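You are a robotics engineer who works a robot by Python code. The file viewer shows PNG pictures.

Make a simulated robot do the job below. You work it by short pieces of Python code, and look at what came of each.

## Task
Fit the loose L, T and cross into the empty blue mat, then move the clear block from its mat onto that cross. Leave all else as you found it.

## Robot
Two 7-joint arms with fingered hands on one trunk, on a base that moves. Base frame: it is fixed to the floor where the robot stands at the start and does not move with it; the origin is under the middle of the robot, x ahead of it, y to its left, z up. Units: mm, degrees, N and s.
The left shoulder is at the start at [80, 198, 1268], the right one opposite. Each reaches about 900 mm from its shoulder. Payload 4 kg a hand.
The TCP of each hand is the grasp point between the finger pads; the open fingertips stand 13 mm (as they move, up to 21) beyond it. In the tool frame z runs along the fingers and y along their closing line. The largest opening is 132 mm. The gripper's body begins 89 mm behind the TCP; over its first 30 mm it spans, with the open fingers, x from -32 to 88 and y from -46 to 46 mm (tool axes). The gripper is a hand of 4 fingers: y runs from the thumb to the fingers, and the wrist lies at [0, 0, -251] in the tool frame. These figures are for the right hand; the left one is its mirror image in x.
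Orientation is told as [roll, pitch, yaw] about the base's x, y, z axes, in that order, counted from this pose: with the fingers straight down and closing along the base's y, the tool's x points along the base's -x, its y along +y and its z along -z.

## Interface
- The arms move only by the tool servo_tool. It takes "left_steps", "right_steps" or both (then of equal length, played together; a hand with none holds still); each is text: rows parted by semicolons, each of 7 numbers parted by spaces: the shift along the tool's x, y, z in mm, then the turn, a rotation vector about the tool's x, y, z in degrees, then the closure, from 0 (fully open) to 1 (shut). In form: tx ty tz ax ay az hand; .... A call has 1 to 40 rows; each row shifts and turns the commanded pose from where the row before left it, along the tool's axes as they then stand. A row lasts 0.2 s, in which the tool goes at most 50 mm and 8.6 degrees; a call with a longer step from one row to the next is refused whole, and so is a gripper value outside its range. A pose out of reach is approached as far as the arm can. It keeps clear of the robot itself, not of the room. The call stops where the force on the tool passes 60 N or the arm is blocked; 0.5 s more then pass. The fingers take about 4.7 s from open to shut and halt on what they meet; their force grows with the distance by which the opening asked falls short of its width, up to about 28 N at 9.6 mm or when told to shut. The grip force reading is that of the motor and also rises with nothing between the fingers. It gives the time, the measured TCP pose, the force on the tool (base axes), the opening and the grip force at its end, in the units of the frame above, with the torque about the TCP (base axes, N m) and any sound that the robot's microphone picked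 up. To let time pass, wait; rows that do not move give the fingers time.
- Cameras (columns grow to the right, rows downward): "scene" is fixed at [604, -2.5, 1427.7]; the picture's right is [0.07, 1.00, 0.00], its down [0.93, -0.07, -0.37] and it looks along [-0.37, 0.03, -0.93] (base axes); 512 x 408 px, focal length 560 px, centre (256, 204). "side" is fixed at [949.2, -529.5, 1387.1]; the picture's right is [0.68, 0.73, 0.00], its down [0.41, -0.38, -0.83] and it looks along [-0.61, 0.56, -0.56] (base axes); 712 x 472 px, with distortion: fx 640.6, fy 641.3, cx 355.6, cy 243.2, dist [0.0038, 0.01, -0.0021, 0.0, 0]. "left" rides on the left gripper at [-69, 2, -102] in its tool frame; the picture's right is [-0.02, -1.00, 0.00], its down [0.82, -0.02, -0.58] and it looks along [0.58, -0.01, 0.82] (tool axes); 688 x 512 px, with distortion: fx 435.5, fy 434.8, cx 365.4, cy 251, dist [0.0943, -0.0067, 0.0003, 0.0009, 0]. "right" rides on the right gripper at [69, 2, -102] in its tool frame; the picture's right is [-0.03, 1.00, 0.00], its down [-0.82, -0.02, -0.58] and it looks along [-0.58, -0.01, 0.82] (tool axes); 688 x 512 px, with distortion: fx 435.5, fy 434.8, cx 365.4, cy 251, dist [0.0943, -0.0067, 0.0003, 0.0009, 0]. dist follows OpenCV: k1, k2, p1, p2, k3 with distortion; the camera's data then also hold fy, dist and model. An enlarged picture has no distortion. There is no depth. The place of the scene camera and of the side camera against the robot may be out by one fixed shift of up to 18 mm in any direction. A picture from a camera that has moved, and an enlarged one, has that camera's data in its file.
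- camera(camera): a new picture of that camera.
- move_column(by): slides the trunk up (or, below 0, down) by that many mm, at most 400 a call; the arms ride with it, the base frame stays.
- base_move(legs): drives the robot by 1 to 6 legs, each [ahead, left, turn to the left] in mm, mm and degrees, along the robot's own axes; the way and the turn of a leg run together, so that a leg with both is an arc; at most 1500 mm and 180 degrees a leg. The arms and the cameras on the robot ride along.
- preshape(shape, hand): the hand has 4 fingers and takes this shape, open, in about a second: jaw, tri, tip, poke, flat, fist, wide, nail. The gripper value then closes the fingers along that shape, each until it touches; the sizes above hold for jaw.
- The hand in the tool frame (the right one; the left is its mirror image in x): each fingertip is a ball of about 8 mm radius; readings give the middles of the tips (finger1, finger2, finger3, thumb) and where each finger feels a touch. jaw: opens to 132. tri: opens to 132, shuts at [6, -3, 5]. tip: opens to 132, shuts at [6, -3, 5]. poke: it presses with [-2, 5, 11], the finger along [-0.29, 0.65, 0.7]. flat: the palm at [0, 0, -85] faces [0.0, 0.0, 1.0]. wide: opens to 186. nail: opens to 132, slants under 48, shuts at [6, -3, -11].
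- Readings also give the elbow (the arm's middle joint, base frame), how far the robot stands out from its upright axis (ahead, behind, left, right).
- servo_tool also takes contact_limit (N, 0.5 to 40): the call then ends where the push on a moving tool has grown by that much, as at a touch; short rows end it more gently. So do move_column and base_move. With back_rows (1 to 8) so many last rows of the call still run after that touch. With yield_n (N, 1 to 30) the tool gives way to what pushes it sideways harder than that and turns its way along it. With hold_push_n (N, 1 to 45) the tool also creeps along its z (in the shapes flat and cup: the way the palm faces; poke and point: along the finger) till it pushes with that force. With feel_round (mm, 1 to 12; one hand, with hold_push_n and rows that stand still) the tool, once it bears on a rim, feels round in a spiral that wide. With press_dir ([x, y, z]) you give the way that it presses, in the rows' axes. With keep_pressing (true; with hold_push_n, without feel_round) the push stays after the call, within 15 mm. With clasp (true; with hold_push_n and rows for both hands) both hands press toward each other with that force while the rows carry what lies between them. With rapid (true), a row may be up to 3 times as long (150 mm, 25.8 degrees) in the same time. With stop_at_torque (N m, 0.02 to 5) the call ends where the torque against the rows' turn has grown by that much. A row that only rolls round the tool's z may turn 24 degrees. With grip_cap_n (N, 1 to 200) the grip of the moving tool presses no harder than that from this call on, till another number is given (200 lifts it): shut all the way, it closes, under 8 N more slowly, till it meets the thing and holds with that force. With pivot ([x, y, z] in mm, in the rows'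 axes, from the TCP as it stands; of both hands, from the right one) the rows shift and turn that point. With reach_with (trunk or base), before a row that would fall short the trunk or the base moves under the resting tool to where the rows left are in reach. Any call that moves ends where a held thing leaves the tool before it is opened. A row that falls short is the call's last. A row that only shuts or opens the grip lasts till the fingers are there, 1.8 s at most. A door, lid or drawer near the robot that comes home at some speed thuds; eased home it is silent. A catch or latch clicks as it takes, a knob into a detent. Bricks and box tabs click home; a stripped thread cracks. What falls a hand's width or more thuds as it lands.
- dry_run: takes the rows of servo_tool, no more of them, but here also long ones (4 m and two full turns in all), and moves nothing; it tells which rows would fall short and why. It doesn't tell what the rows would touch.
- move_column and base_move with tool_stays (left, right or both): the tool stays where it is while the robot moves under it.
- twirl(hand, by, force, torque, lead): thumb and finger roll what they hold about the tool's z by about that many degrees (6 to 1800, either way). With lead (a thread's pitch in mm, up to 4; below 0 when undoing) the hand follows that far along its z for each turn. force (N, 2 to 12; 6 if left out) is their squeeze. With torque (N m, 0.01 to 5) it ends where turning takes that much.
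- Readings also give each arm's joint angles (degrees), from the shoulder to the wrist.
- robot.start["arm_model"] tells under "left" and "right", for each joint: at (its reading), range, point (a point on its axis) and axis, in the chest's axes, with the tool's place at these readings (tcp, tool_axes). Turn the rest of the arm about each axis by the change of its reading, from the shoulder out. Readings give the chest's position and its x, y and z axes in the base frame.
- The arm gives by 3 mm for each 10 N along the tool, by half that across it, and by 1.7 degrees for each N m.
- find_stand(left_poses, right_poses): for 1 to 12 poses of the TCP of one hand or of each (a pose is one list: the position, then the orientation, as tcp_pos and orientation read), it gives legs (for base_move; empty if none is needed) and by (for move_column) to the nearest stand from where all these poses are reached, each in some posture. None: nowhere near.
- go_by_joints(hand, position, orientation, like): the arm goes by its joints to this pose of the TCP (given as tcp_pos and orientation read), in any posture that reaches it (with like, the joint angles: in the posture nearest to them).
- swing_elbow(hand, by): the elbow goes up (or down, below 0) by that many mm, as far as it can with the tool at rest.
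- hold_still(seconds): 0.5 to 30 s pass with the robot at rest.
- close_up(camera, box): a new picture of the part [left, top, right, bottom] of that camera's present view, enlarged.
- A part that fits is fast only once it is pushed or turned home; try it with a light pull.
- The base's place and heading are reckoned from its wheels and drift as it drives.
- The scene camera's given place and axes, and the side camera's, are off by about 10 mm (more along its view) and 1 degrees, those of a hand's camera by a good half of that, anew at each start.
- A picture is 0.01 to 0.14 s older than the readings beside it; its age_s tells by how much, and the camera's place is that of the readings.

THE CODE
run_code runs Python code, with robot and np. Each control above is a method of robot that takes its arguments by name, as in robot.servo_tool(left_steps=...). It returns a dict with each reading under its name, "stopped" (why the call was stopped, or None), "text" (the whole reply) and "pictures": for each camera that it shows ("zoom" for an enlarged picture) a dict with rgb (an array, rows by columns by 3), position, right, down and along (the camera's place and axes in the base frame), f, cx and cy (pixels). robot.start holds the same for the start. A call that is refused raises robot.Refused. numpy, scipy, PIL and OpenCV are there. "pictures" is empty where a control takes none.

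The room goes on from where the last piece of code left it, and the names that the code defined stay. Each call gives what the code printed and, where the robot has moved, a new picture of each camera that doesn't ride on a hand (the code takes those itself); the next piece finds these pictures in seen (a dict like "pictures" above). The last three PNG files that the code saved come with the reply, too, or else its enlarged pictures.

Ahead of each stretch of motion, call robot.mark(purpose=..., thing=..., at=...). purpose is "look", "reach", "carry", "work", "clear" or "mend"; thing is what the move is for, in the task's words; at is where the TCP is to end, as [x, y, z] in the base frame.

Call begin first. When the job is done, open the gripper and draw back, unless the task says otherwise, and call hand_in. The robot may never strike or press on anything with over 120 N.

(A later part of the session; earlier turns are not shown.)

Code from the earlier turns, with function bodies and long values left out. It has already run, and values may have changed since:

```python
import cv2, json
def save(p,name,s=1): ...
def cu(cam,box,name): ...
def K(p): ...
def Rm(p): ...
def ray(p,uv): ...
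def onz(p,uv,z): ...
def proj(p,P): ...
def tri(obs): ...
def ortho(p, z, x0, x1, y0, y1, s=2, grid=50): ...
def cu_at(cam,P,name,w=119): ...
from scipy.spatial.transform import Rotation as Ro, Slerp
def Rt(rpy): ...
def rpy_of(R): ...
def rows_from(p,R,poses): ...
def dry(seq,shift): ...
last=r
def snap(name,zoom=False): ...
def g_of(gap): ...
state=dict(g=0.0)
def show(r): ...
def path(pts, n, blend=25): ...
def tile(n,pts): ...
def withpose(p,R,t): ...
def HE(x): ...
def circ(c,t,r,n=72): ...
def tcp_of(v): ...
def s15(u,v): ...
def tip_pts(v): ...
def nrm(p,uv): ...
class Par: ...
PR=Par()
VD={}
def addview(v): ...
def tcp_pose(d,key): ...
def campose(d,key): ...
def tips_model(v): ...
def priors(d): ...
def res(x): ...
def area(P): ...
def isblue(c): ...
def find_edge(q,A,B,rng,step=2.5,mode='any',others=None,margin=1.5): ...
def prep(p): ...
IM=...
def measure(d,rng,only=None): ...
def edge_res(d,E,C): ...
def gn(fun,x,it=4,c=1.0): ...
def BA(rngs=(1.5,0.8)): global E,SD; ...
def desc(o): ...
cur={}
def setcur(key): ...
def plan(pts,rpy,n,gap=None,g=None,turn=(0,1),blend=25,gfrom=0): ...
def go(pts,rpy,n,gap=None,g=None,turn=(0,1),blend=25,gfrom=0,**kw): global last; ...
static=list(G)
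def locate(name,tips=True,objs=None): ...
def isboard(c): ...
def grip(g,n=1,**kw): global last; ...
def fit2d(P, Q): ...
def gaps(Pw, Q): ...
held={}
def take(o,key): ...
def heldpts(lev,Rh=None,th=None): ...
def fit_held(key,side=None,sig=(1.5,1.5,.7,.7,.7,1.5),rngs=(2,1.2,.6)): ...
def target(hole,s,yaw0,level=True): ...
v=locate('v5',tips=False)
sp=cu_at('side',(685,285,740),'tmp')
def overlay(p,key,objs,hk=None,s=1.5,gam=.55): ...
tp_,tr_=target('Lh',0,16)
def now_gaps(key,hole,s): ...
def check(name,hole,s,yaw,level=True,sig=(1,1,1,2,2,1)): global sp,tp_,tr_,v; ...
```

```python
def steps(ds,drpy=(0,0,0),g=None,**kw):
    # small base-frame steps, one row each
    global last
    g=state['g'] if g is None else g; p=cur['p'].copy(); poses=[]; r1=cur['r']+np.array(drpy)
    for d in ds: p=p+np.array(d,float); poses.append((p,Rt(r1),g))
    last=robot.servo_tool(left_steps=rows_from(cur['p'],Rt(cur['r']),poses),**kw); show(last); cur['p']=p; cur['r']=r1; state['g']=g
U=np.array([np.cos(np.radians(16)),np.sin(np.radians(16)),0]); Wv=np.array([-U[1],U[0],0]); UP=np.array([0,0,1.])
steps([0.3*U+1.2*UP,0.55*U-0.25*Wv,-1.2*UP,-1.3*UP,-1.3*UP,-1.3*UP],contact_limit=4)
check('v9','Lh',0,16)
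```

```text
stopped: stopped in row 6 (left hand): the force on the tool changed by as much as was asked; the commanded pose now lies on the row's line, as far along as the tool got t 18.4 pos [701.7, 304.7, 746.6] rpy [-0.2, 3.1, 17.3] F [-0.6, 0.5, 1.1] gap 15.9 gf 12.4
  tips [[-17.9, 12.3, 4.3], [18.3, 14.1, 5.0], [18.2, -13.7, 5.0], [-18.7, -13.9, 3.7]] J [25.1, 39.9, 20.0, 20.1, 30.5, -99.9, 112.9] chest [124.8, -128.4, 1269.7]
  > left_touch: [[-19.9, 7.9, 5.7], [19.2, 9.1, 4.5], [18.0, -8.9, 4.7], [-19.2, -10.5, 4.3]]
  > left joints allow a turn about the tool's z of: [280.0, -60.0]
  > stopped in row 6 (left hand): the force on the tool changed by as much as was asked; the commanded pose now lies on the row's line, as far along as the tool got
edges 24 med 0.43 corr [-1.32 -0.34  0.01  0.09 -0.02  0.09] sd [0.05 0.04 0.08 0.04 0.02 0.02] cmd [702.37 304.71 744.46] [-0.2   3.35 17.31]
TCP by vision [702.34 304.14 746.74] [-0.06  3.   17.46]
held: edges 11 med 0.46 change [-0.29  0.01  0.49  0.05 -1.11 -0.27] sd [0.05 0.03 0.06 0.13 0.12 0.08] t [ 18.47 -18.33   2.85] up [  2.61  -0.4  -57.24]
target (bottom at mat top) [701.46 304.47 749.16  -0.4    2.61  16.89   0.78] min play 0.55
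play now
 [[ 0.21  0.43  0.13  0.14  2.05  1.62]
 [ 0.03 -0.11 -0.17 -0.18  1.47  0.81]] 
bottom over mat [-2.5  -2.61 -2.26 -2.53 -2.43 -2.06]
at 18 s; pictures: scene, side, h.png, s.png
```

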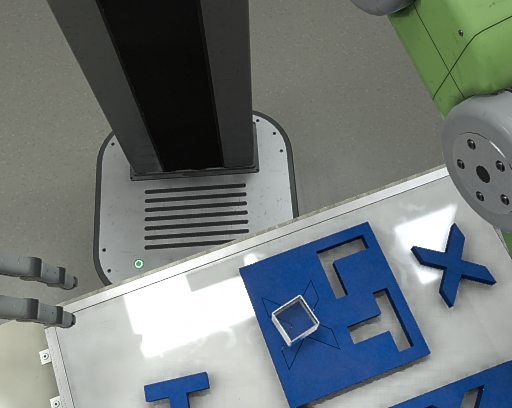

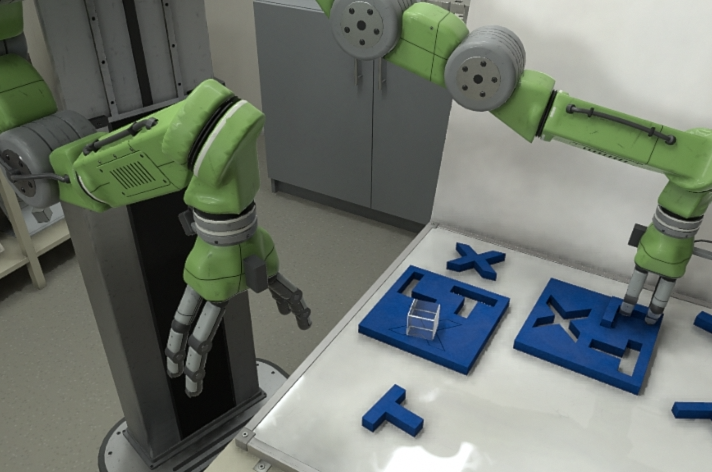

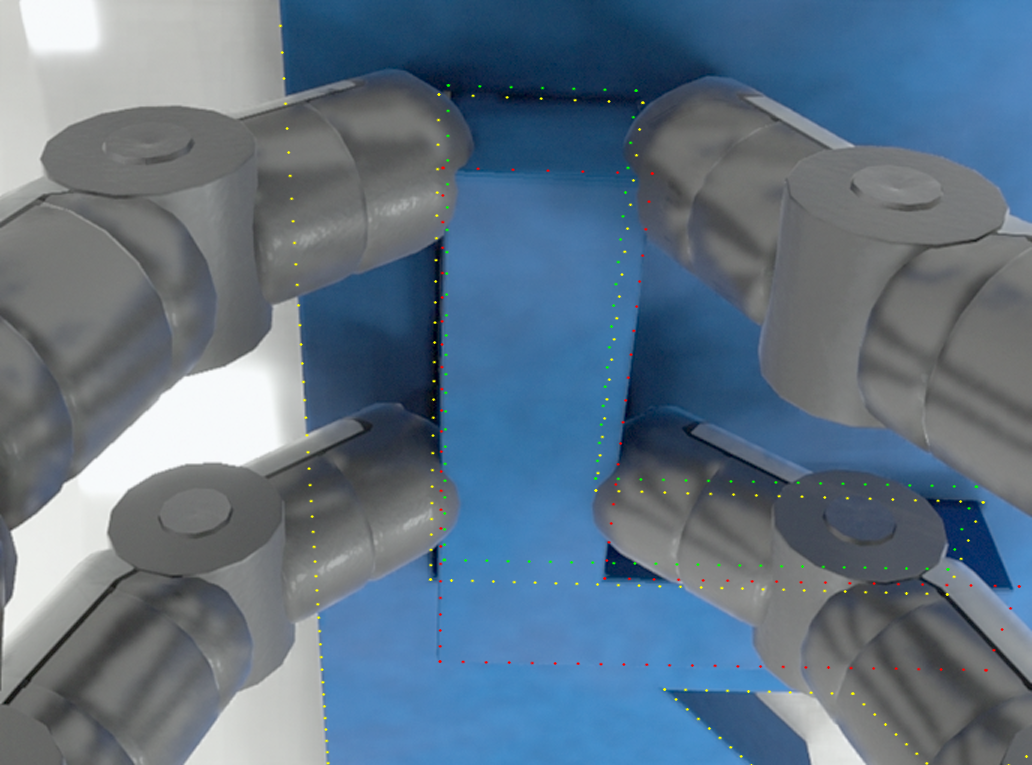

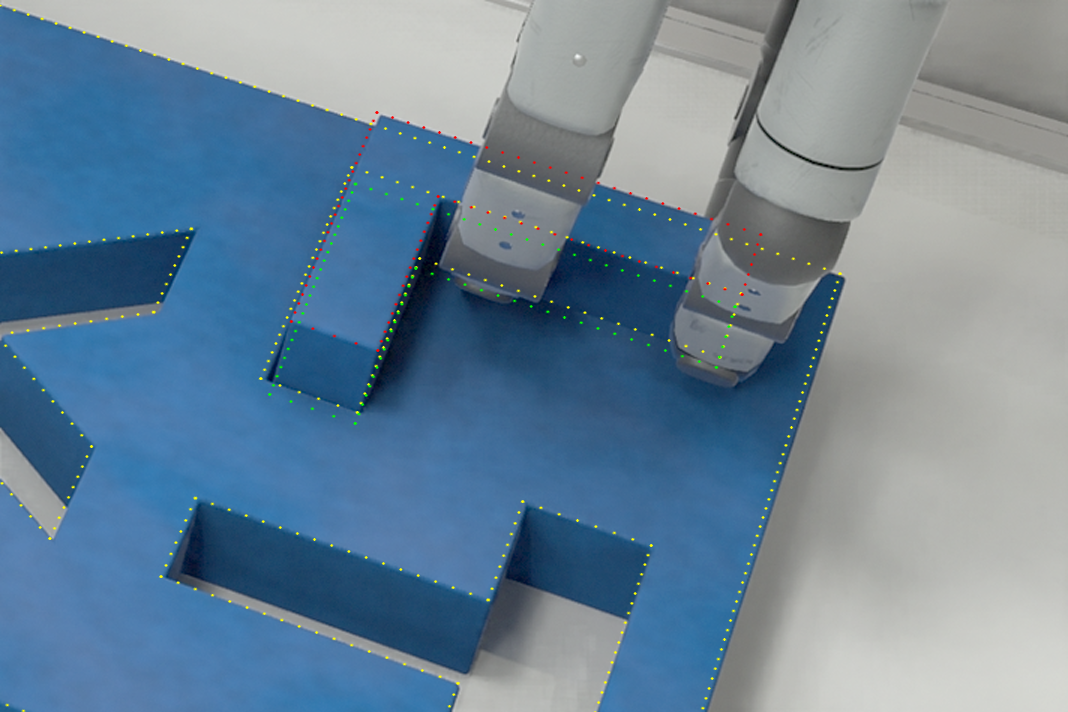

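```python
robot.mark(purpose='clear',thing='loose L',at=list(cur['p']))
grip(g_of(28),1)
v=locate('v10',tips=False); sp=cu_at('side',(*PR.d['Lh'].mean(0),738),'tmp')
save(overlay(v['zooms'][4],'v10',['Lh','Th','Xh','matB']),'h.png'); save(overlay(sp,'side',['Lh','Th','Xh','matB']),'s.png')
```

```text
stopped: None t 19.9 pos [701.5, 304.5, 747.0] rpy [-0.2, 3.1, 17.3] F [-0.4, -0.6, 1.1] gap 31.1 gf 9.6
  tips [[-17.9, 24.7, 5.0], [18.3, 21.5, 5.1], [18.3, -21.8, 5.0], [-18.1, -22.7, 5.4]] J [25.1, 39.9, 20.1, 20.1, 30.5, -100.0, 112.9] chest [124.5, -128.7, 1269.7]
  > left_mean force: [0.19, -0.19, 1.49]
  > left_touch: [[-22.6, 22.4, 14.2], -, -, -]
  > left joints allow a turn about the tool's z of: [280.0, -60.0]
edges 23 med 0.69 corr [-2.52 -1.28 -0.43 -0.27 -0.18 -0.13] sd [0.11 0.1  0.16 0.06 0.04 0.04] cmd [702.34 304.14 746.74] [-0.06  3.   17.46]
TCP by vision [700.93 303.04 746.7 ] [-0.44  2.95 17.21]
at 20 s; pictures: scene, side, h.png, s.png
```

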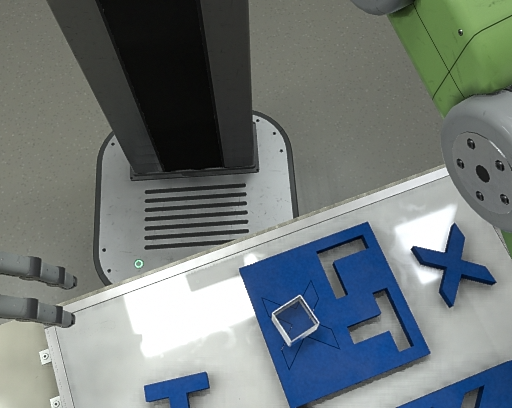

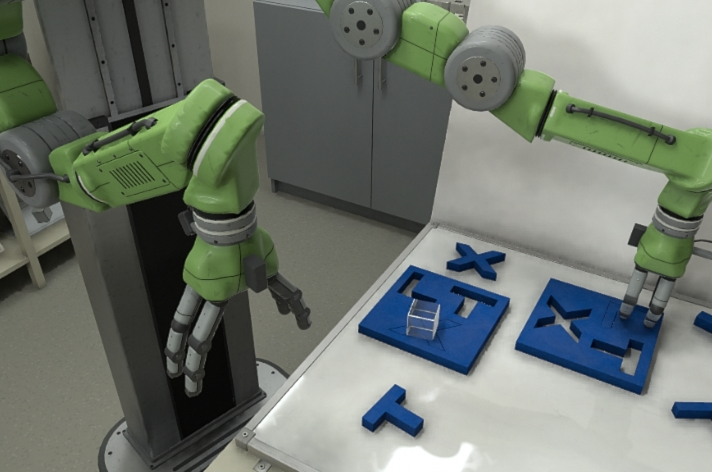

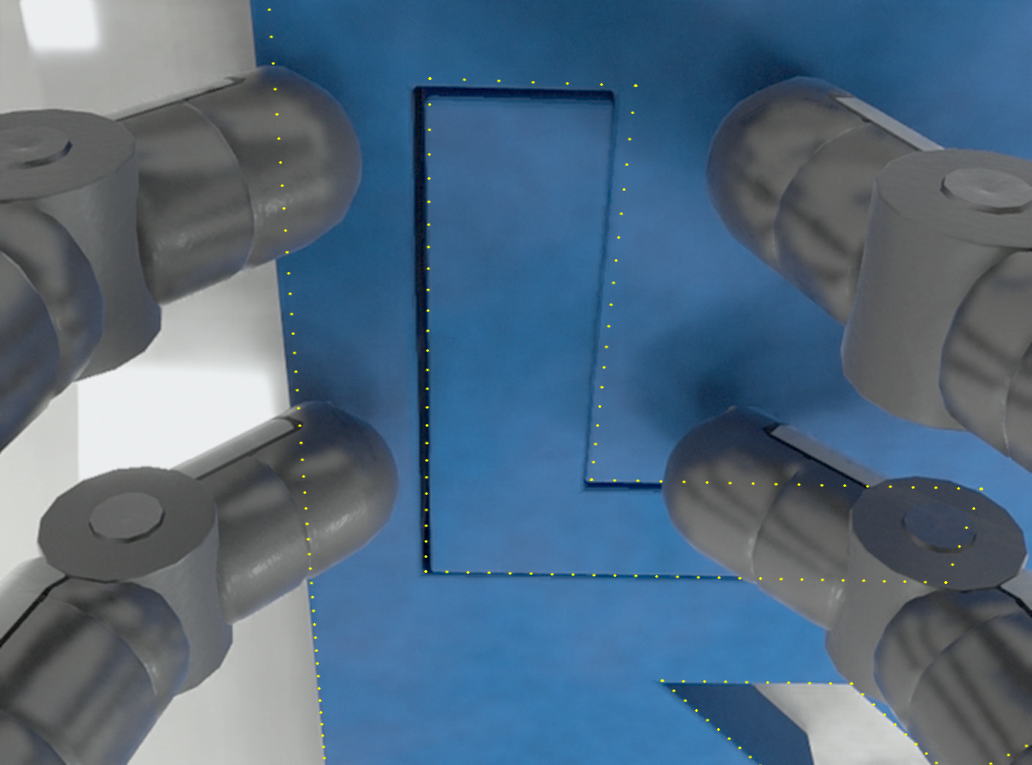

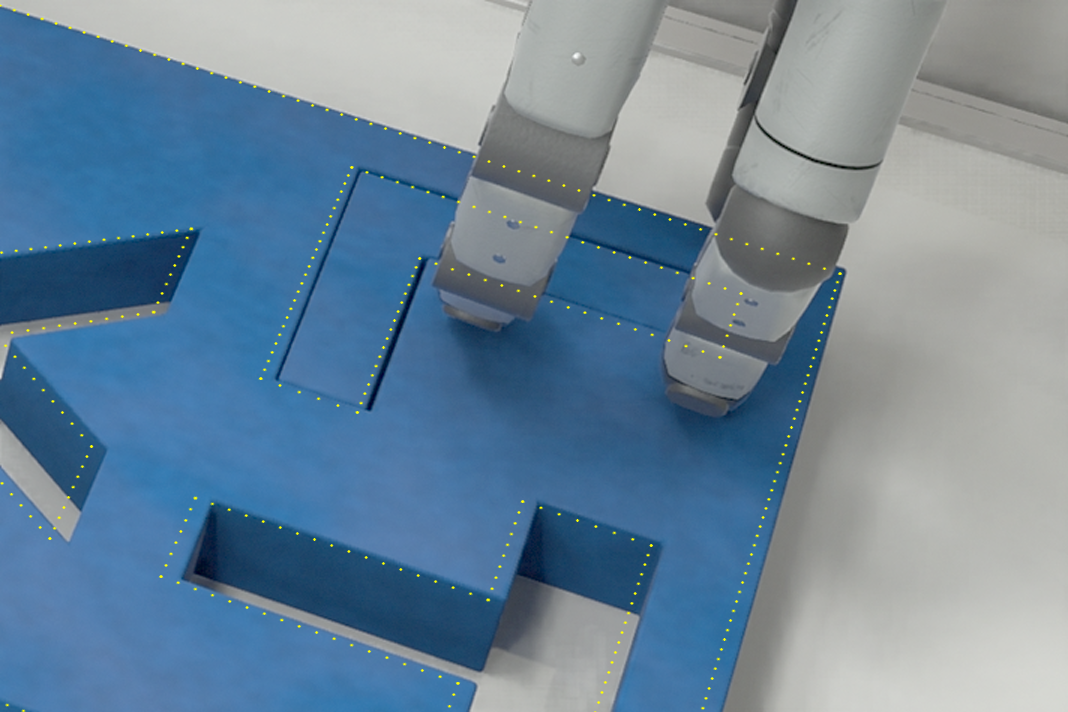

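```python
PRold=dict(PR.d)
def refit(group,objs,pics,rngs=(5,3,1.2,.6)):
    # rigid planar refit of a group from (camera key, picture) pairs
    global IM
    keep=IM; c=PR.d[group[0]].mean(0); tot=np.zeros(3)
    IM={}
    for k,p in pics: IM.setdefault(k,[]).append((p,objs))
    def mv(x):
        d=dict(PR.d); a=np.radians(x[2]); R=np.array([[np.cos(a),-np.sin(a)],[np.sin(a),np.cos(a)]])
        for o in group: d[o]=(PR.d[o]-c)@R.T+c+x[:2]
        return d
    C={k:campose(PR.d,k) for k in IM}
    try:
        for rng in rngs:
            E=measure(PR.d,rng)
            def f(x):
                e=edge_res(mv(x),E,C); f.n0=len(e); return np.r_[e,x/10]
            x,sd,r=gn(f,np.zeros(3),3,c=rng*2); PR.d=mv(x); tot+=x
    finally: IM=keep
    print(group[0],'moved',tot,'edges',len(E),'med',np.median(np.abs(r[:f.n0])).round(2))
MB=['matB','Lh','Th','Xh']
cur['p']=np.array([702.5,304.3,746.9]); cur['r']=np.array([-0.15,3.05,17.35])
P=PR.d['Tp']; aT=8.65; dT=np.array([np.cos(np.radians(aT)),np.sin(np.radians(aT))]); Tg=(P[2]+P[7])/2+27.8*dT; print(Tg,(P[0]+P[1])/2-18.8*dT)
robot.mark(purpose='reach',thing='loose T',at=[*Tg,733])
p=cur['p']
go([[p[0],p[1],795],[*Tg,795],[*Tg,753]],[0,0,aT],17,gap=35,turn=(.12,.8),gfrom=3)
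refit(MB,['matB','Th','Xh'],[('side',cu_at('side',(660,235,730),'tmp',w=190)),('side',cu_at('side',(*PR.d['Th'].mean(0),730),'tmp')),('side',cu_at('side',(*PR.d['Xh'].mean(0),730),'tmp'))])
v=locate('v11')
save(overlay(v['p'],'v11',['Tp','matA']),'h.png'); save(overlay(cu_at('side',(660,235,730),'tmp',w=190),'side',MB),'s.png')
```

```text
[ 596.58 -106.05] [ 596.55 -106.03]
stopped: None t 23.8 pos [594.8, -107.4, 754.4] rpy [0.0, 0.0, 8.7] F [-0.2, 0.0, -0.3] gap 34.2 gf 0.1
  tips [[-18.1, 24.7, 5.2], [18.2, 25.4, 5.3], [18.0, -24.9, 4.7], [-17.8, -26.7, 6.0]] J [-24.0, -11.9, 65.5, 37.9, 36.3, -111.5, 158.7] chest [122.6, -131.4, 1268.9]
  > left joints allow a turn about the tool's z of: [340.0, -10.0]
matB moved [1.98 1.25 0.88] edges 53 med 0.13
edges 5 med 0.07 corr [-0.2  -0.33  0.6   0.    0.02 -0.03] sd [0.34 0.12 0.48 0.12 0.14 0.11] cmd [ 596.58 -106.05  753.  ] [0.   0.   8.65]
TCP by vision [ 595.24 -107.58  753.8 ] [-0.09 -0.06  8.55]
at 24 s; pictures: scene, side, h.png, s.png
```

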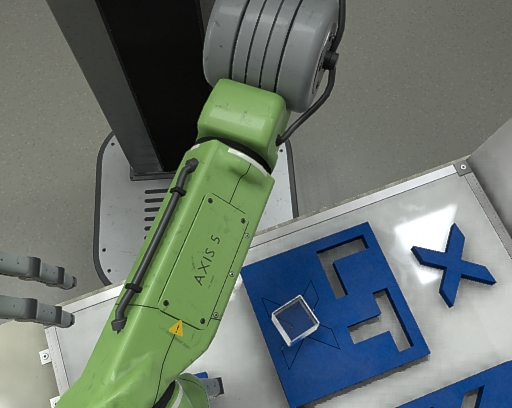

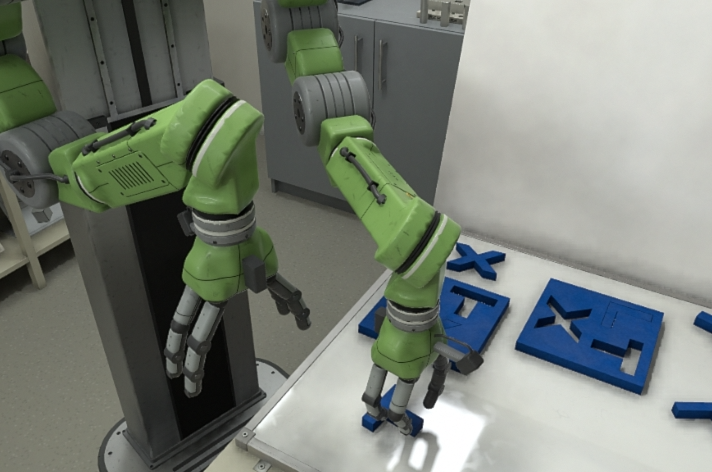

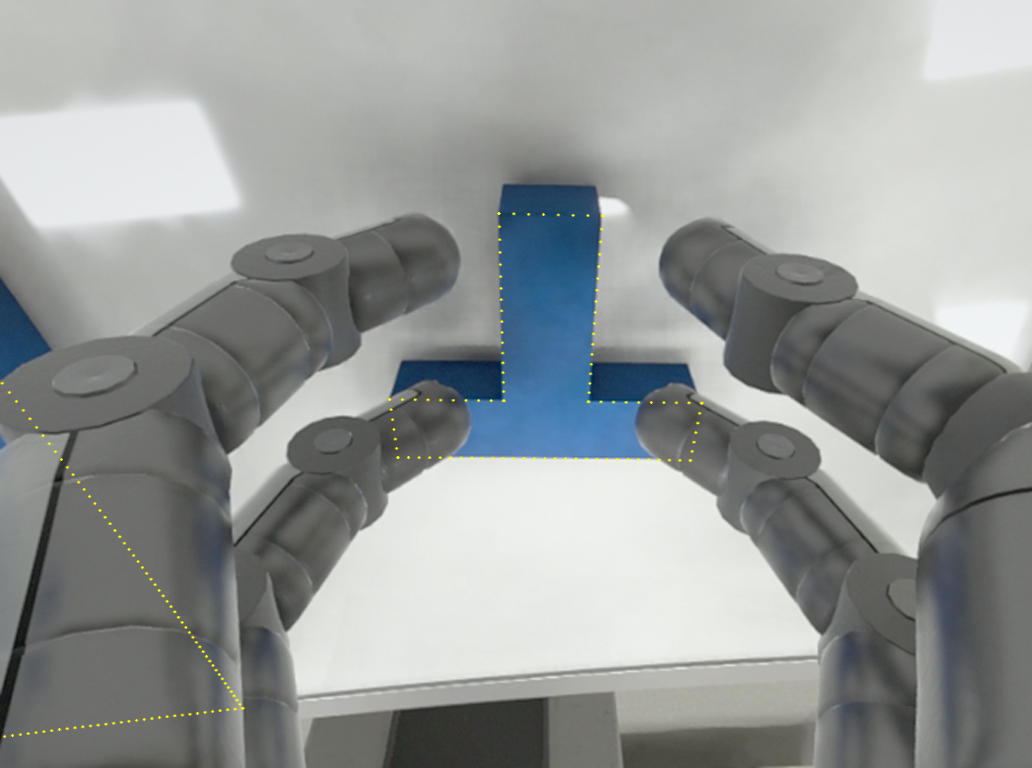

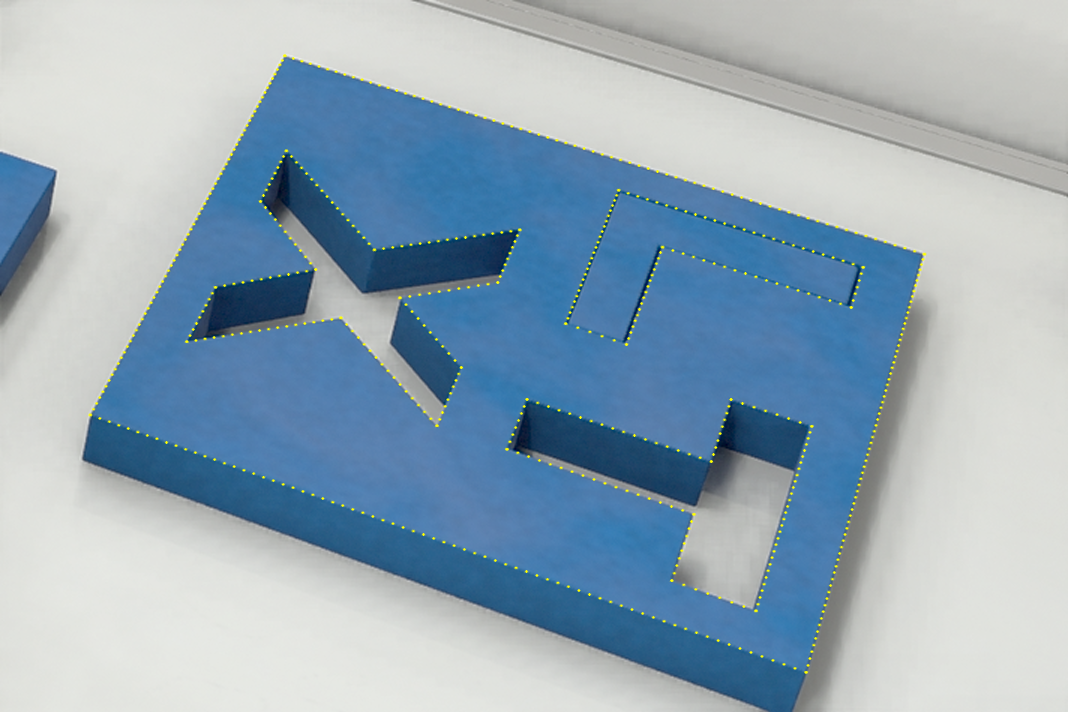

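```python
ZT=PR.d['zt'][0]
go([[Tg[0],Tg[1]-0.4,745],[Tg[0],Tg[1]-0.4,ZT+1.8]],[0,0,aT],5,contact_limit=4,blend=4)
v=locate('v12'); save(overlay(v['zooms'][4],'v12',['Tp']),'h.png')
R,t=tcp_pose(PR.d,'v12'); print((np.c_[PR.d['Tp'],np.full(8,ZT)]-t)@R)
save(overlay(cu_at('side',(*Tg,735),'tmp'),'side',['Tp']),'s.png')
```

```text
stopped: None t 26.0 pos [597.1, -103.4, 731.6] rpy [-0.1, -0.1, 8.7] F [-0.3, 0.4, -0.3] gap 34.2 gf 0.0
  tips [[-18.1, 24.7, 5.2], [18.2, 25.4, 5.3], [18.0, -24.9, 4.7], [-17.8, -26.7, 6.0]] J [-23.5, -10.1, 61.7, 37.0, 34.3, -107.3, 156.2] chest [122.7, -131.5, 1268.8]
  > left joints allow a turn about the tool's z of: [340.0, -20.0]
edges 7 med 0.2 corr [-0.27 -1.91  0.25  0.06  0.13 -0.05] sd [0.23 0.07 0.26 0.1  0.12 0.08] cmd [ 596.58 -106.45  732.67] [0.   0.   8.65]
TCP by vision [ 596.96 -105.41  731.12] [-0.15  0.01  8.54]
[[-18.33   9.73   0.22]
 [-18.27 -10.78   0.27]
 [ 28.26 -10.81   0.28]
 [ 28.15 -37.96   0.35]
 [ 46.68 -37.98   0.36]
 [ 46.88  36.61   0.16]
 [ 28.34  36.6    0.16]
 [ 28.29   9.54   0.23]]
at 26 s; pictures: scene, side, h.png, s.png
```

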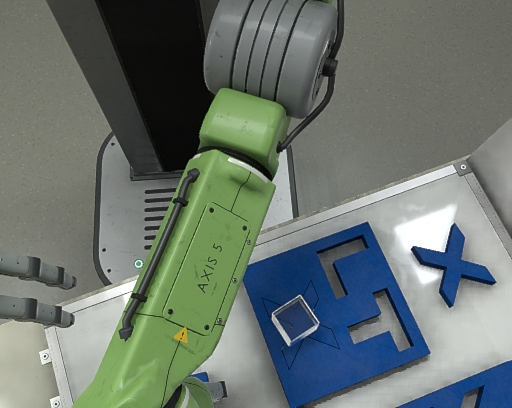

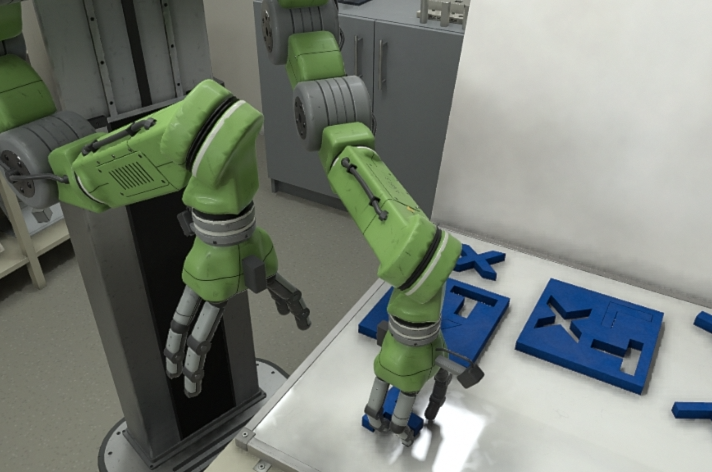

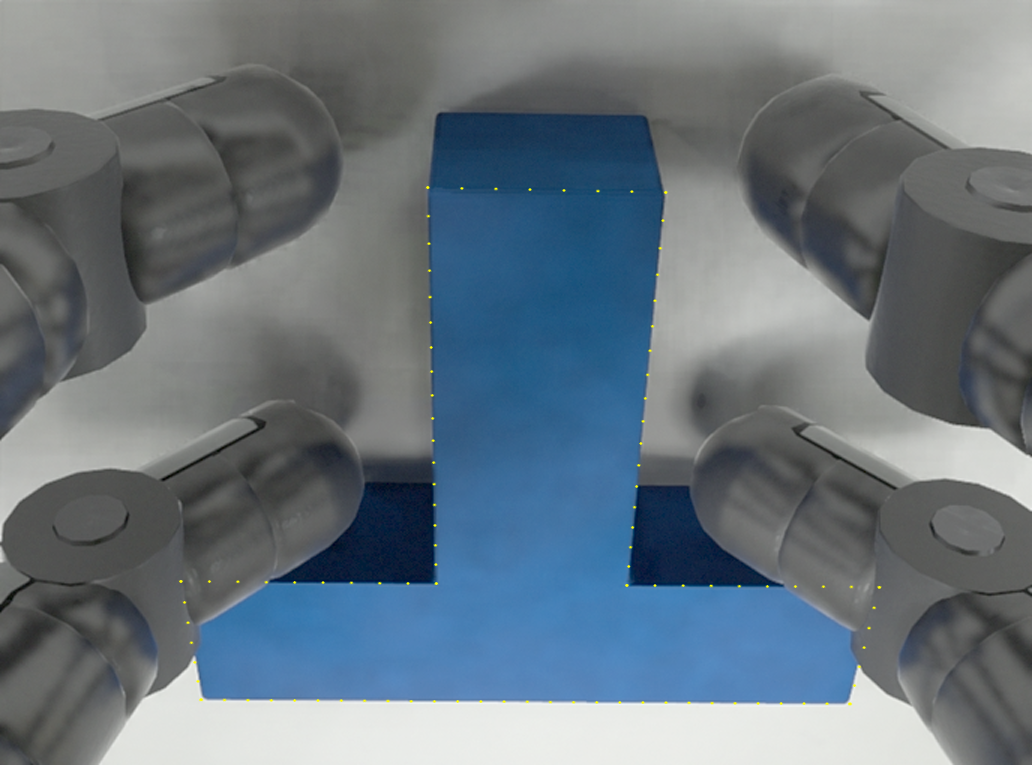

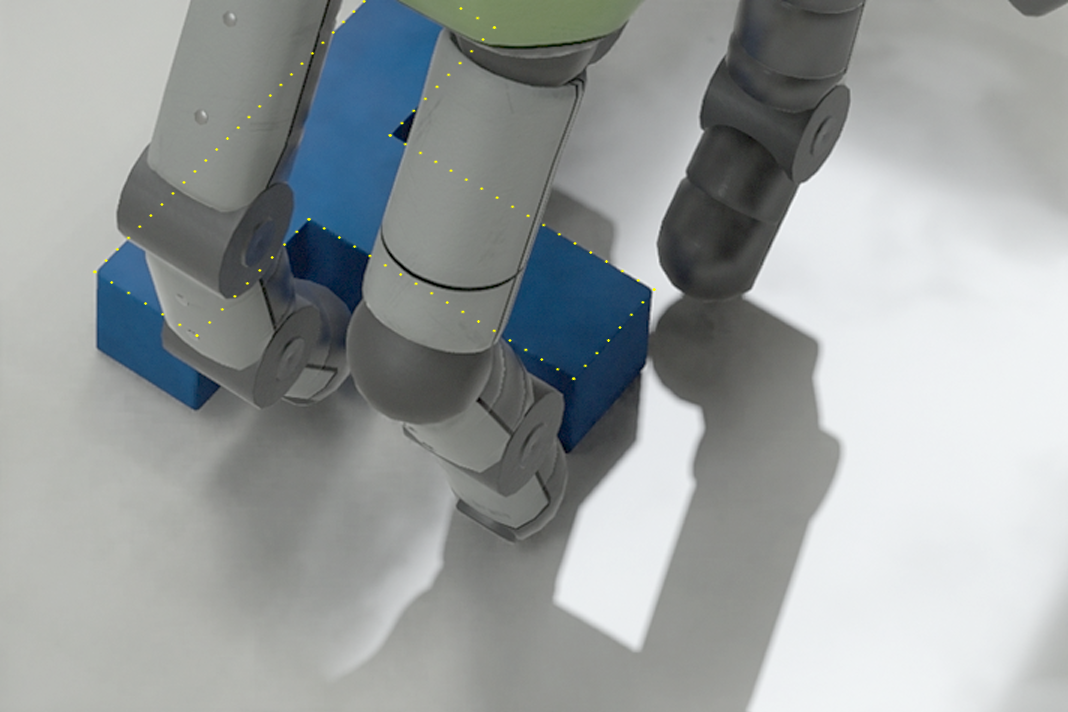

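```python
last=robot.servo_tool(left_steps='0.6 0 -1.3 0 0 0 1; 0 0 0 0 0 0 1; 0 0 0 0 0 0 1; 0 0 0 0 0 0 1',grip_cap_n=12); state['g']=1.0; show(last)
R,t=tcp_pose(PR.d,'v12')
v=locate('v13',tips=False); save(overlay(v['zooms'][4],'v13',['Tp']),'h.png')
R,t=tcp_pose(PR.d,'v13'); print((np.c_[PR.d['Tp'],np.full(8,ZT)]-t)@R)
```

```text
stopped: None t 27.2 pos [595.9, -103.7, 733.8] rpy [-0.1, 0.0, 8.6] F [0.7, 0.3, 0.3] gap 14.3 gf 12.3
  tips [[-18.8, 16.9, 5.7], [17.8, 16.0, 5.0], [18.4, -16.2, 5.6], [-17.8, -14.5, 6.4]] J [-23.6, -10.2, 61.9, 37.1, 34.4, -107.5, 156.3] chest [122.7, -131.6, 1268.8]
  > left_mean force: [0.13, -0.19, 0.08]
  > left_touch: [[-17.6, 12.2, 5.2], [18.6, 10.8, 4.8], [18.7, -10.7, 5.1], [-18.9, -10.0, 7.1]]
  > left joints allow a turn about the tool's z of: [340.0, -20.0]
edges 4 med 0.34 corr [ 0.83  0.14 -1.86 -0.78 -0.03 -0.67] sd [0.22 0.99 0.26 0.17 0.14 0.17] cmd [ 596.96 -105.41  731.12] [-0.15  0.01  8.54]
TCP by vision [ 596.76 -104.64  732.03] [-0.98 -0.1   7.87]
[[-18.31   9.17   1.03]
 [-18.48 -11.33   1.38]
 [ 28.03 -11.91   1.31]
 [ 27.6  -39.05   1.77]
 [ 46.13 -39.3    1.75]
 [ 47.22  35.28   0.47]
 [ 28.67  35.49   0.49]
 [ 28.31   8.44   0.96]]
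at 27 s; pictures: scene, side, h.png
```

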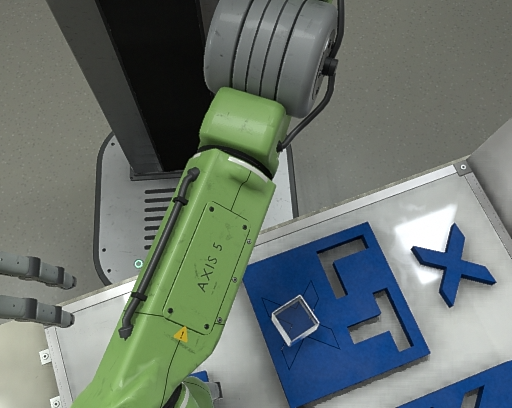

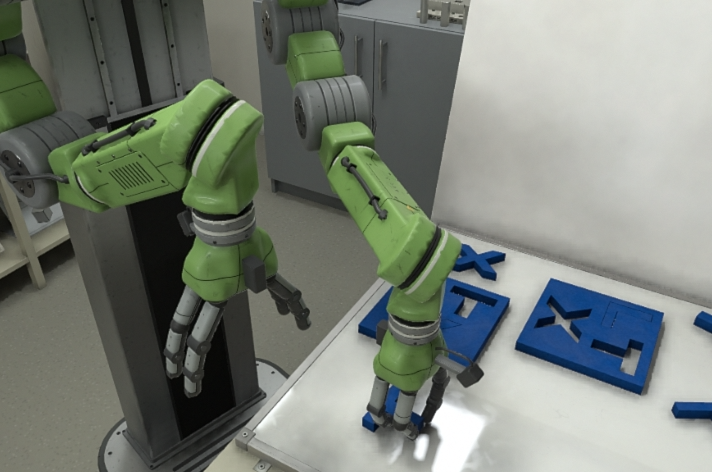

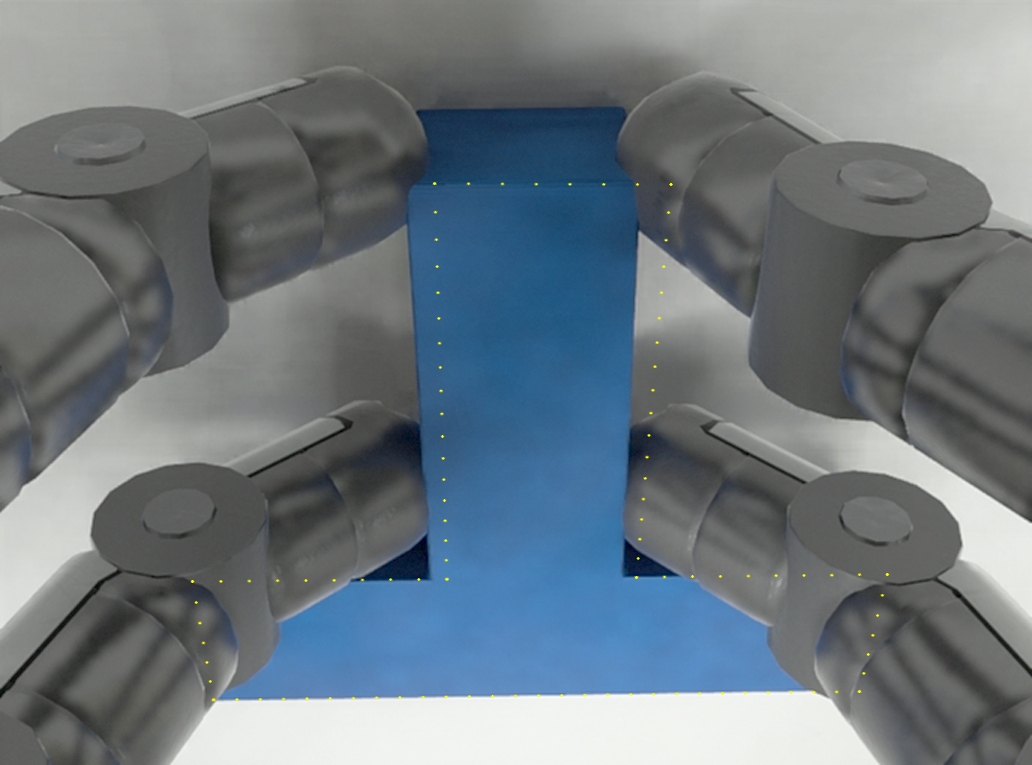

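```python
def settcp(key,t,rpy):
    v=VD[key]; PR.d[key]=np.r_[np.array(t)-v['t0'],Ro.from_matrix(Rt(rpy)@v['R0'].T).as_rotvec(degrees=True)]; setcur(key)
R,t=tcp_pose(PR.d,'v12'); settcp('v13',t+[-0.9,-0.1,1.8],[-0.12,0,8.55])
static.remove('Tp')
take('Tp','v13'); sp=cu_at('side',(*Tg,735),'tmp'); fit_held('v13',sp,sig=(2,2,.4,.3,.3,2),rngs=(3.5,2,1.2,.6))
tp_,tr_=target('Th',4,-163)
p=cur['p']; T=tp_+[0,0,8]
rows,_=plan([[p[0],p[1],790],[T[0],T[1],790],T],[0,0,tr_[2]],29,turn=(.1,.95),blend=25)
print(robot.dry_run(left_steps=rows)['text'])
print(np.abs(np.array([[float(a) for a in r.split()] for r in rows.split(';')])).max(0))
```

```text
TCP by vision [ 596.06 -105.51  732.92] [-0.12  0.    8.55]
held: edges 11 med 0.47 change [ 1.27  0.59 -0.3  -0.18  0.35 -2.1 ] sd [0.07 0.04 0.07 0.15 0.09 0.11] t [21.61 -0.06  1.75] up [ -0.36  -0.3  -57.3 ]
target (bottom at mat top) [ 704.71  200.59  749.16   -0.3    -0.36 -165.29    0.78] min play 0.62
every row is in reach
left fingertips at the last pose, as now bent (base frame): [[690.0, 182.0, 753.0], [725.0, 192.0, 753.0], [717.0, 223.0, 753.0], [682.0, 212.0, 752.0]]
[17.29 16.8  11.03  0.01  0.01  8.66  1.  ]
at 27 s; pictures: scene, side, 171_zoom.png
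```

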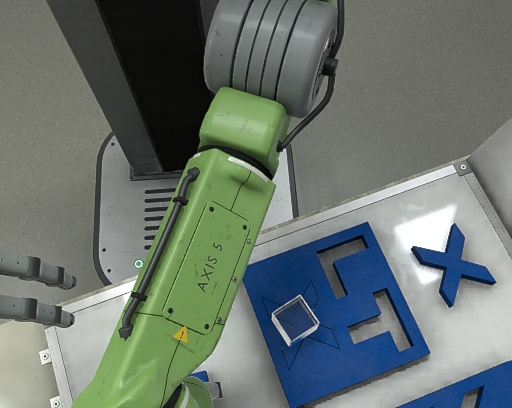

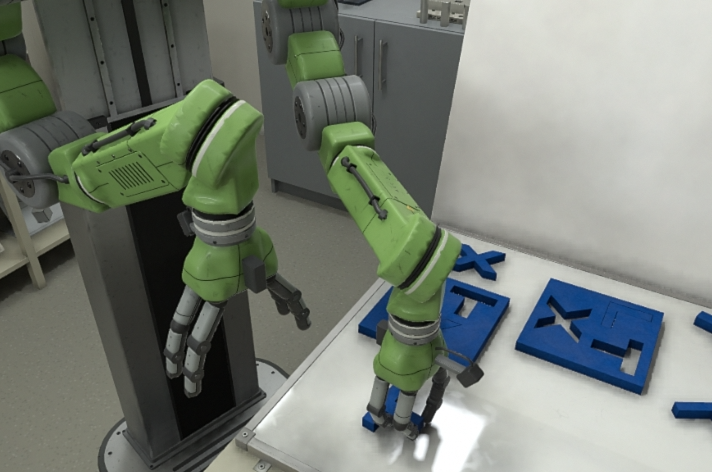

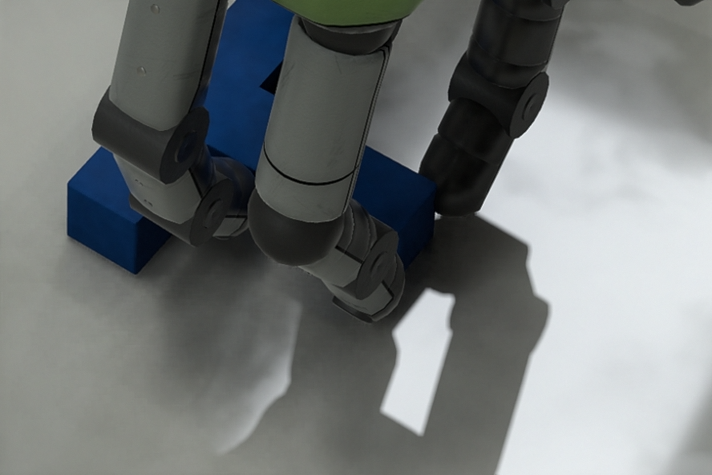

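```python
robot.mark(purpose='carry',thing='loose T',at=list(tp_-[0,0,2]))
T=tp_+[0,0,7]
go([[p[0],p[1],782],[T[0],T[1],782],T],[0,0,tr_[2]],30,turn=(.1,.95),blend=22)
check('v14','Th',4,-165,sig=(2,2,2,3,3,2))
```

```text
stopped: None t 34.4 pos [704.0, 203.0, 756.0] rpy [-0.1, 0.1, -165.0] F [-0.5, 0.9, 0.1] gap 15.1 gf 11.9
  tips [[-18.8, 16.9, 5.7], [17.8, 16.0, 5.0], [17.5, -14.5, 5.5], [-18.1, -13.7, 5.9]] J [14.9, 20.8, 29.0, 43.2, 37.2, -113.7, -52.6] chest [124.3, -130.7, 1266.0]
  > left_touch: [[-18.9, 11.5, 5.3], [18.0, 11.3, 5.2], [18.4, -9.8, 5.2], [-17.8, -9.0, 5.4]]
  > left joints allow a turn about the tool's z of: [120.0, -230.0]
edges 8 med 0.44 corr [-0.64 -1.58 -0.31 -0.04 -0.03 -0.02] sd [0.07 0.07 0.12 0.11 0.14 0.05] cmd [704.71 200.59 756.16] [   0.      0.   -165.29]
TCP by vision [703.36 202.17 755.84] [  -0.26   -0.03 -165.06]
held: edges 14 med 0.4 change [-0.23  0.22 -1.19  0.5  -0.44 -0.06] sd [0.05 0.03 0.05 0.1  0.11 0.07] t [21.38  0.15  0.56] up [  0.08   0.21 -57.3 ]
target (bottom at mat top) [ 704.86  200.88  747.81    0.21    0.08 -165.35    0.78] min play 0.62
play now
 [[-0.12 -1.04 -0.4  -1.29  2.19  2.79 -0.19  2.81]
 [-0.15 -1.08 -0.41 -1.34  1.74  2.62 -0.32  2.33]] 
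bottom over mat [7.97 8.14 8.06 8.29 8.26 7.64 7.67 7.89]
at 34 s; pictures: scene, side, h.png, s.png
```

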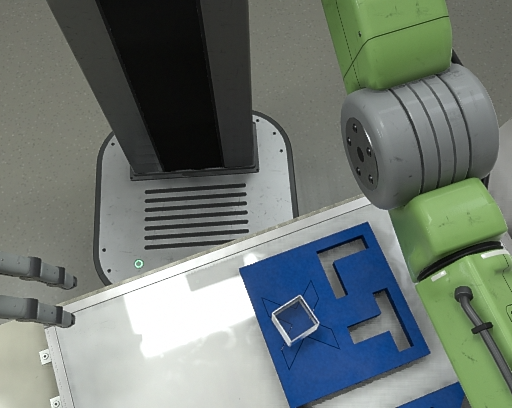

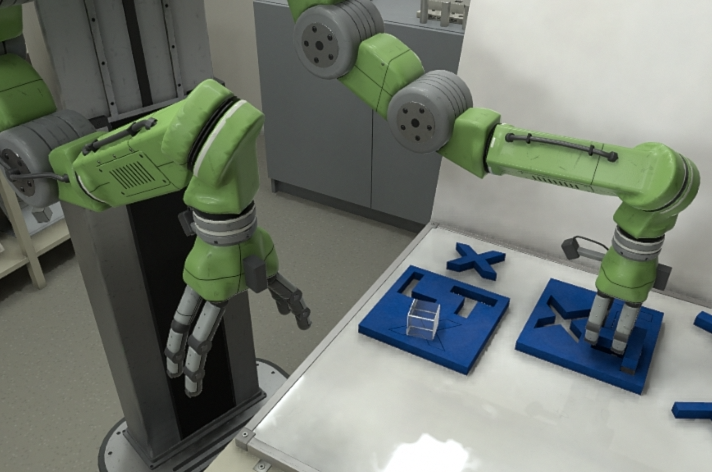

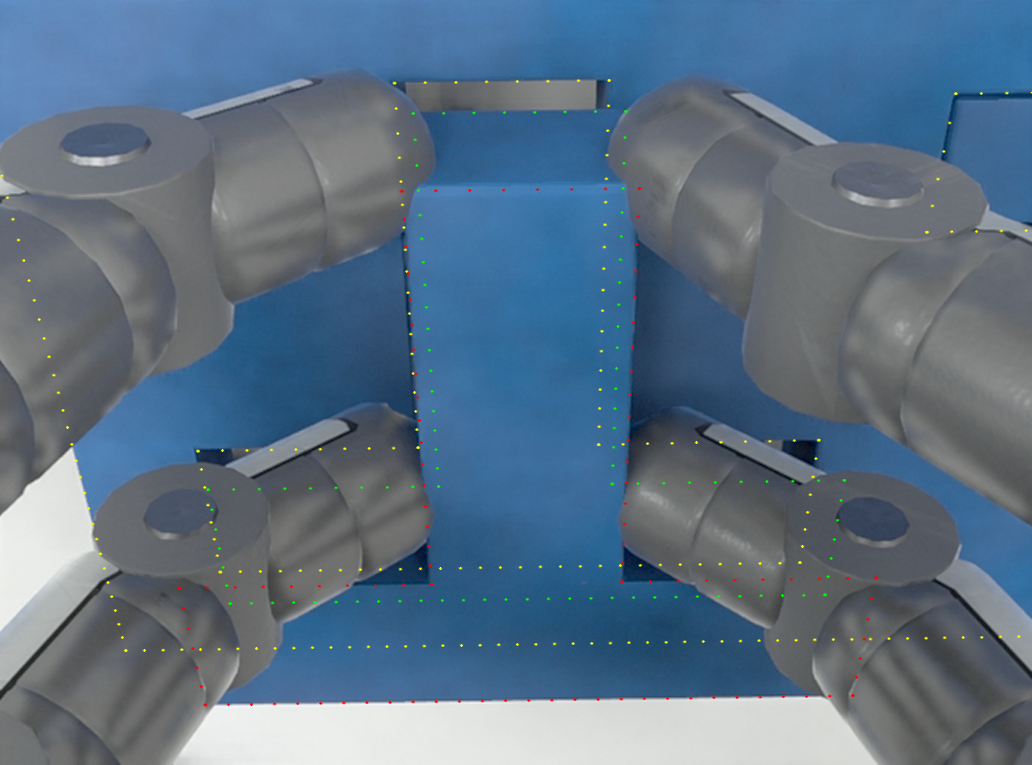

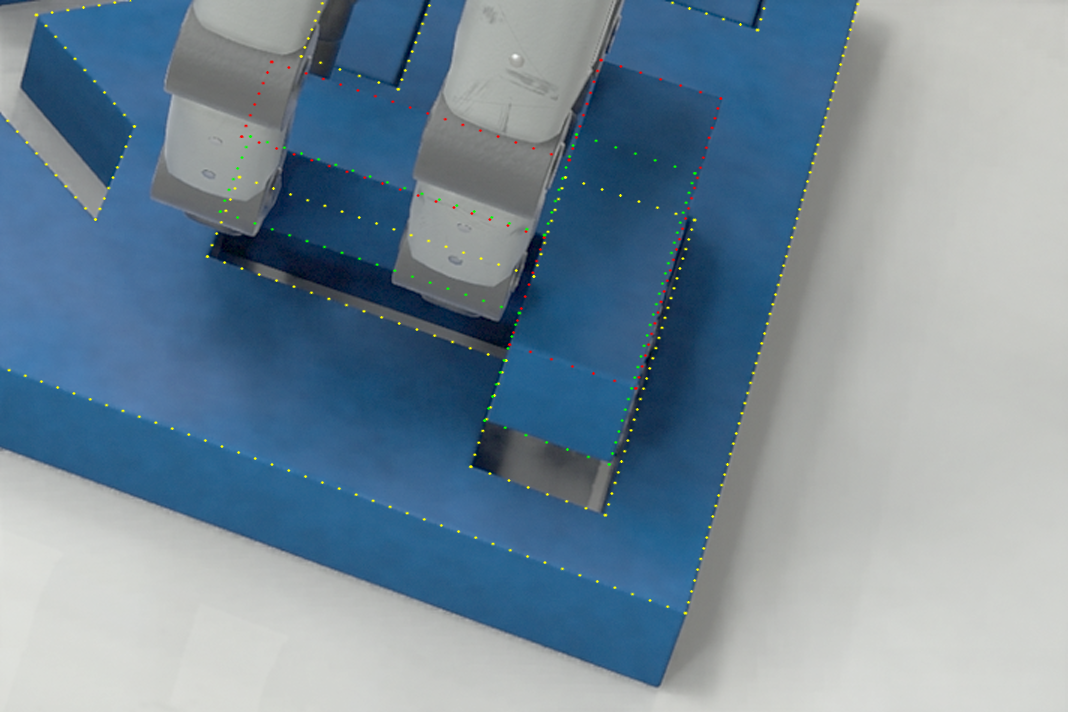

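```python
def joint(key,sides,objs,rngs=(1.2,.7,.5),sigv=(.8,.8,.8,.12,.12,.12),sigh=(2,2,2,3,3,2)):
    n=len(held['loc']); sg=np.sign(area(held['loc'])); x=np.r_[PR.d[key],np.zeros(6)]
    global IM
    def unp(x):
        d=dict(PR.d); d[key]=x[:6]; R,t=tcp_pose(d,key); Rh=Ro.from_rotvec(x[9:],degrees=True).as_matrix()@held['R']
        return d,[heldpts(l,Rh,held['t']+x[6:9])@R.T+t for l in (0,1)]
    pics={key:VD[key]['zooms'],'side':sides}
    for rng in rngs:
        d,Wp=unp(x); keep=IM; IM={key:[(p,objs) for p in pics[key][:4]]}; E0=measure(d,rng); IM=keep; E1=[]; EE=[]
        Rc,tc=campose(d,key)
        for e in E0:
            p,uv=e[7],e[8]; q=withpose(p,Rc,tc); m=np.zeros(p['rgb'].shape[:2],np.uint8); a,b=proj(q,Wp[0]),proj(q,Wp[1])
            cv2.fillPoly(m,[a.astype(np.int32)],1)
            for i in range(n): cv2.fillPoly(m,[np.array([a[i],a[(i+1)%n],b[(i+1)%n],b[i]]).astype(np.int32)],1)
            m=cv2.dilate(m,np.ones((15,15),np.uint8)); k=m[uv[:,1].astype(int),uv[:,0].astype(int)]==0
            if k.sum()>=3: E1.append(e[:5]+(e[5][k],e[6],p,uv[k]))
        for ck,ps in ((key,[pics[key][4]]),('side',sides)):
            Rc,tc=campose(d,ck)
            for p in ps:
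                q=withpose(prep(p),Rc,tc)
                for i in range(n):
                    j=(i+1)%n; e=Wp[0][j]-Wp[0][i]; facing=sg*np.array([e[1],-e[0]])@(tc-Wp[0][i])[:2]>0
                    for lev in ((0,1) if facing else (0,)):
                        if lev==1 and min(Wp[1][i][2],Wp[1][j][2])<d['zt'][0]+.5: continue
                        uv=find_edge(q,Wp[lev][i],Wp[lev][j],rng,step=1.5,others=Wp[1-lev][i]-Wp[lev][i] if facing else None,margin=1)
                        if len(uv)>=3: EE.append((ck,nrm(p,uv),i,j,lev,p['f'],0.35 if (facing and lev==0) else 1))
        def f(x):
            d,Wp=unp(x); C={k:campose(d,k) for k in (key,'side')}; out=[edge_res(d,E1,C)]
            for ck,r,i,j,lev,ff,w in EE:
                Rc,tc=C[ck]; nn=np.cross(Wp[lev][i]-tc,Wp[lev][j]-tc); out.append(r@(nn@Rc)/np.linalg.norm(nn)*ff/.5*min(1,np.sqrt(3/len(r)))*w)
            e=np.concatenate(out); f.n0=len(e); return np.r_[e,x[:6]/np.array(sigv),x[6:]/np.array(sigh)]
        x,sd,r=gn(f,x,3,c=rng*2)
    PR.d[key]=x[:6]; held['R']=Ro.from_rotvec(x[9:],degrees=True).as_matrix()@held['R']; held['t']=held['t']+x[6:9]
    print('joint edges',len(E1),len(EE),'med',np.median(np.abs(r[:f.n0])).round(2),'x',x,'held t',held['t'],'up',held['R'][:,2]*57.3); setcur(key)
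joint('v14',[sp],['matB','Th','Xh','Lh']); tp_,tr_=target('Th',4,-165); now_gaps('v14','Th',4)
save(overlay(v['p'],'v14',MB,'v14',s=2),'h.png')
```

```text
joint edges 10 12 med 0.35 x [-0.63 -1.46 -0.21  0.   -0.11  0.09 -0.13  0.1   0.07 -0.33  0.55  0.22] held t [21.25  0.25  0.63] up [ -0.46  -0.12 -57.3 ]
TCP by vision [703.37 202.29 755.95] [  -0.29    0.06 -164.95]
target (bottom at mat top) [ 704.98  200.94  748.08   -0.12   -0.46 -165.13    0.78] min play 0.62
play now
 [[-0.04 -1.08 -0.28 -1.24  2.02  2.7  -0.16  2.76]
 [-0.03 -1.02 -0.24 -1.25  1.72  2.57 -0.25  2.37]] 
bottom over mat [7.67 7.72 8.15 8.22 8.4  8.2  8.03 8.1 ]
at 34 s; pictures: h.png
```

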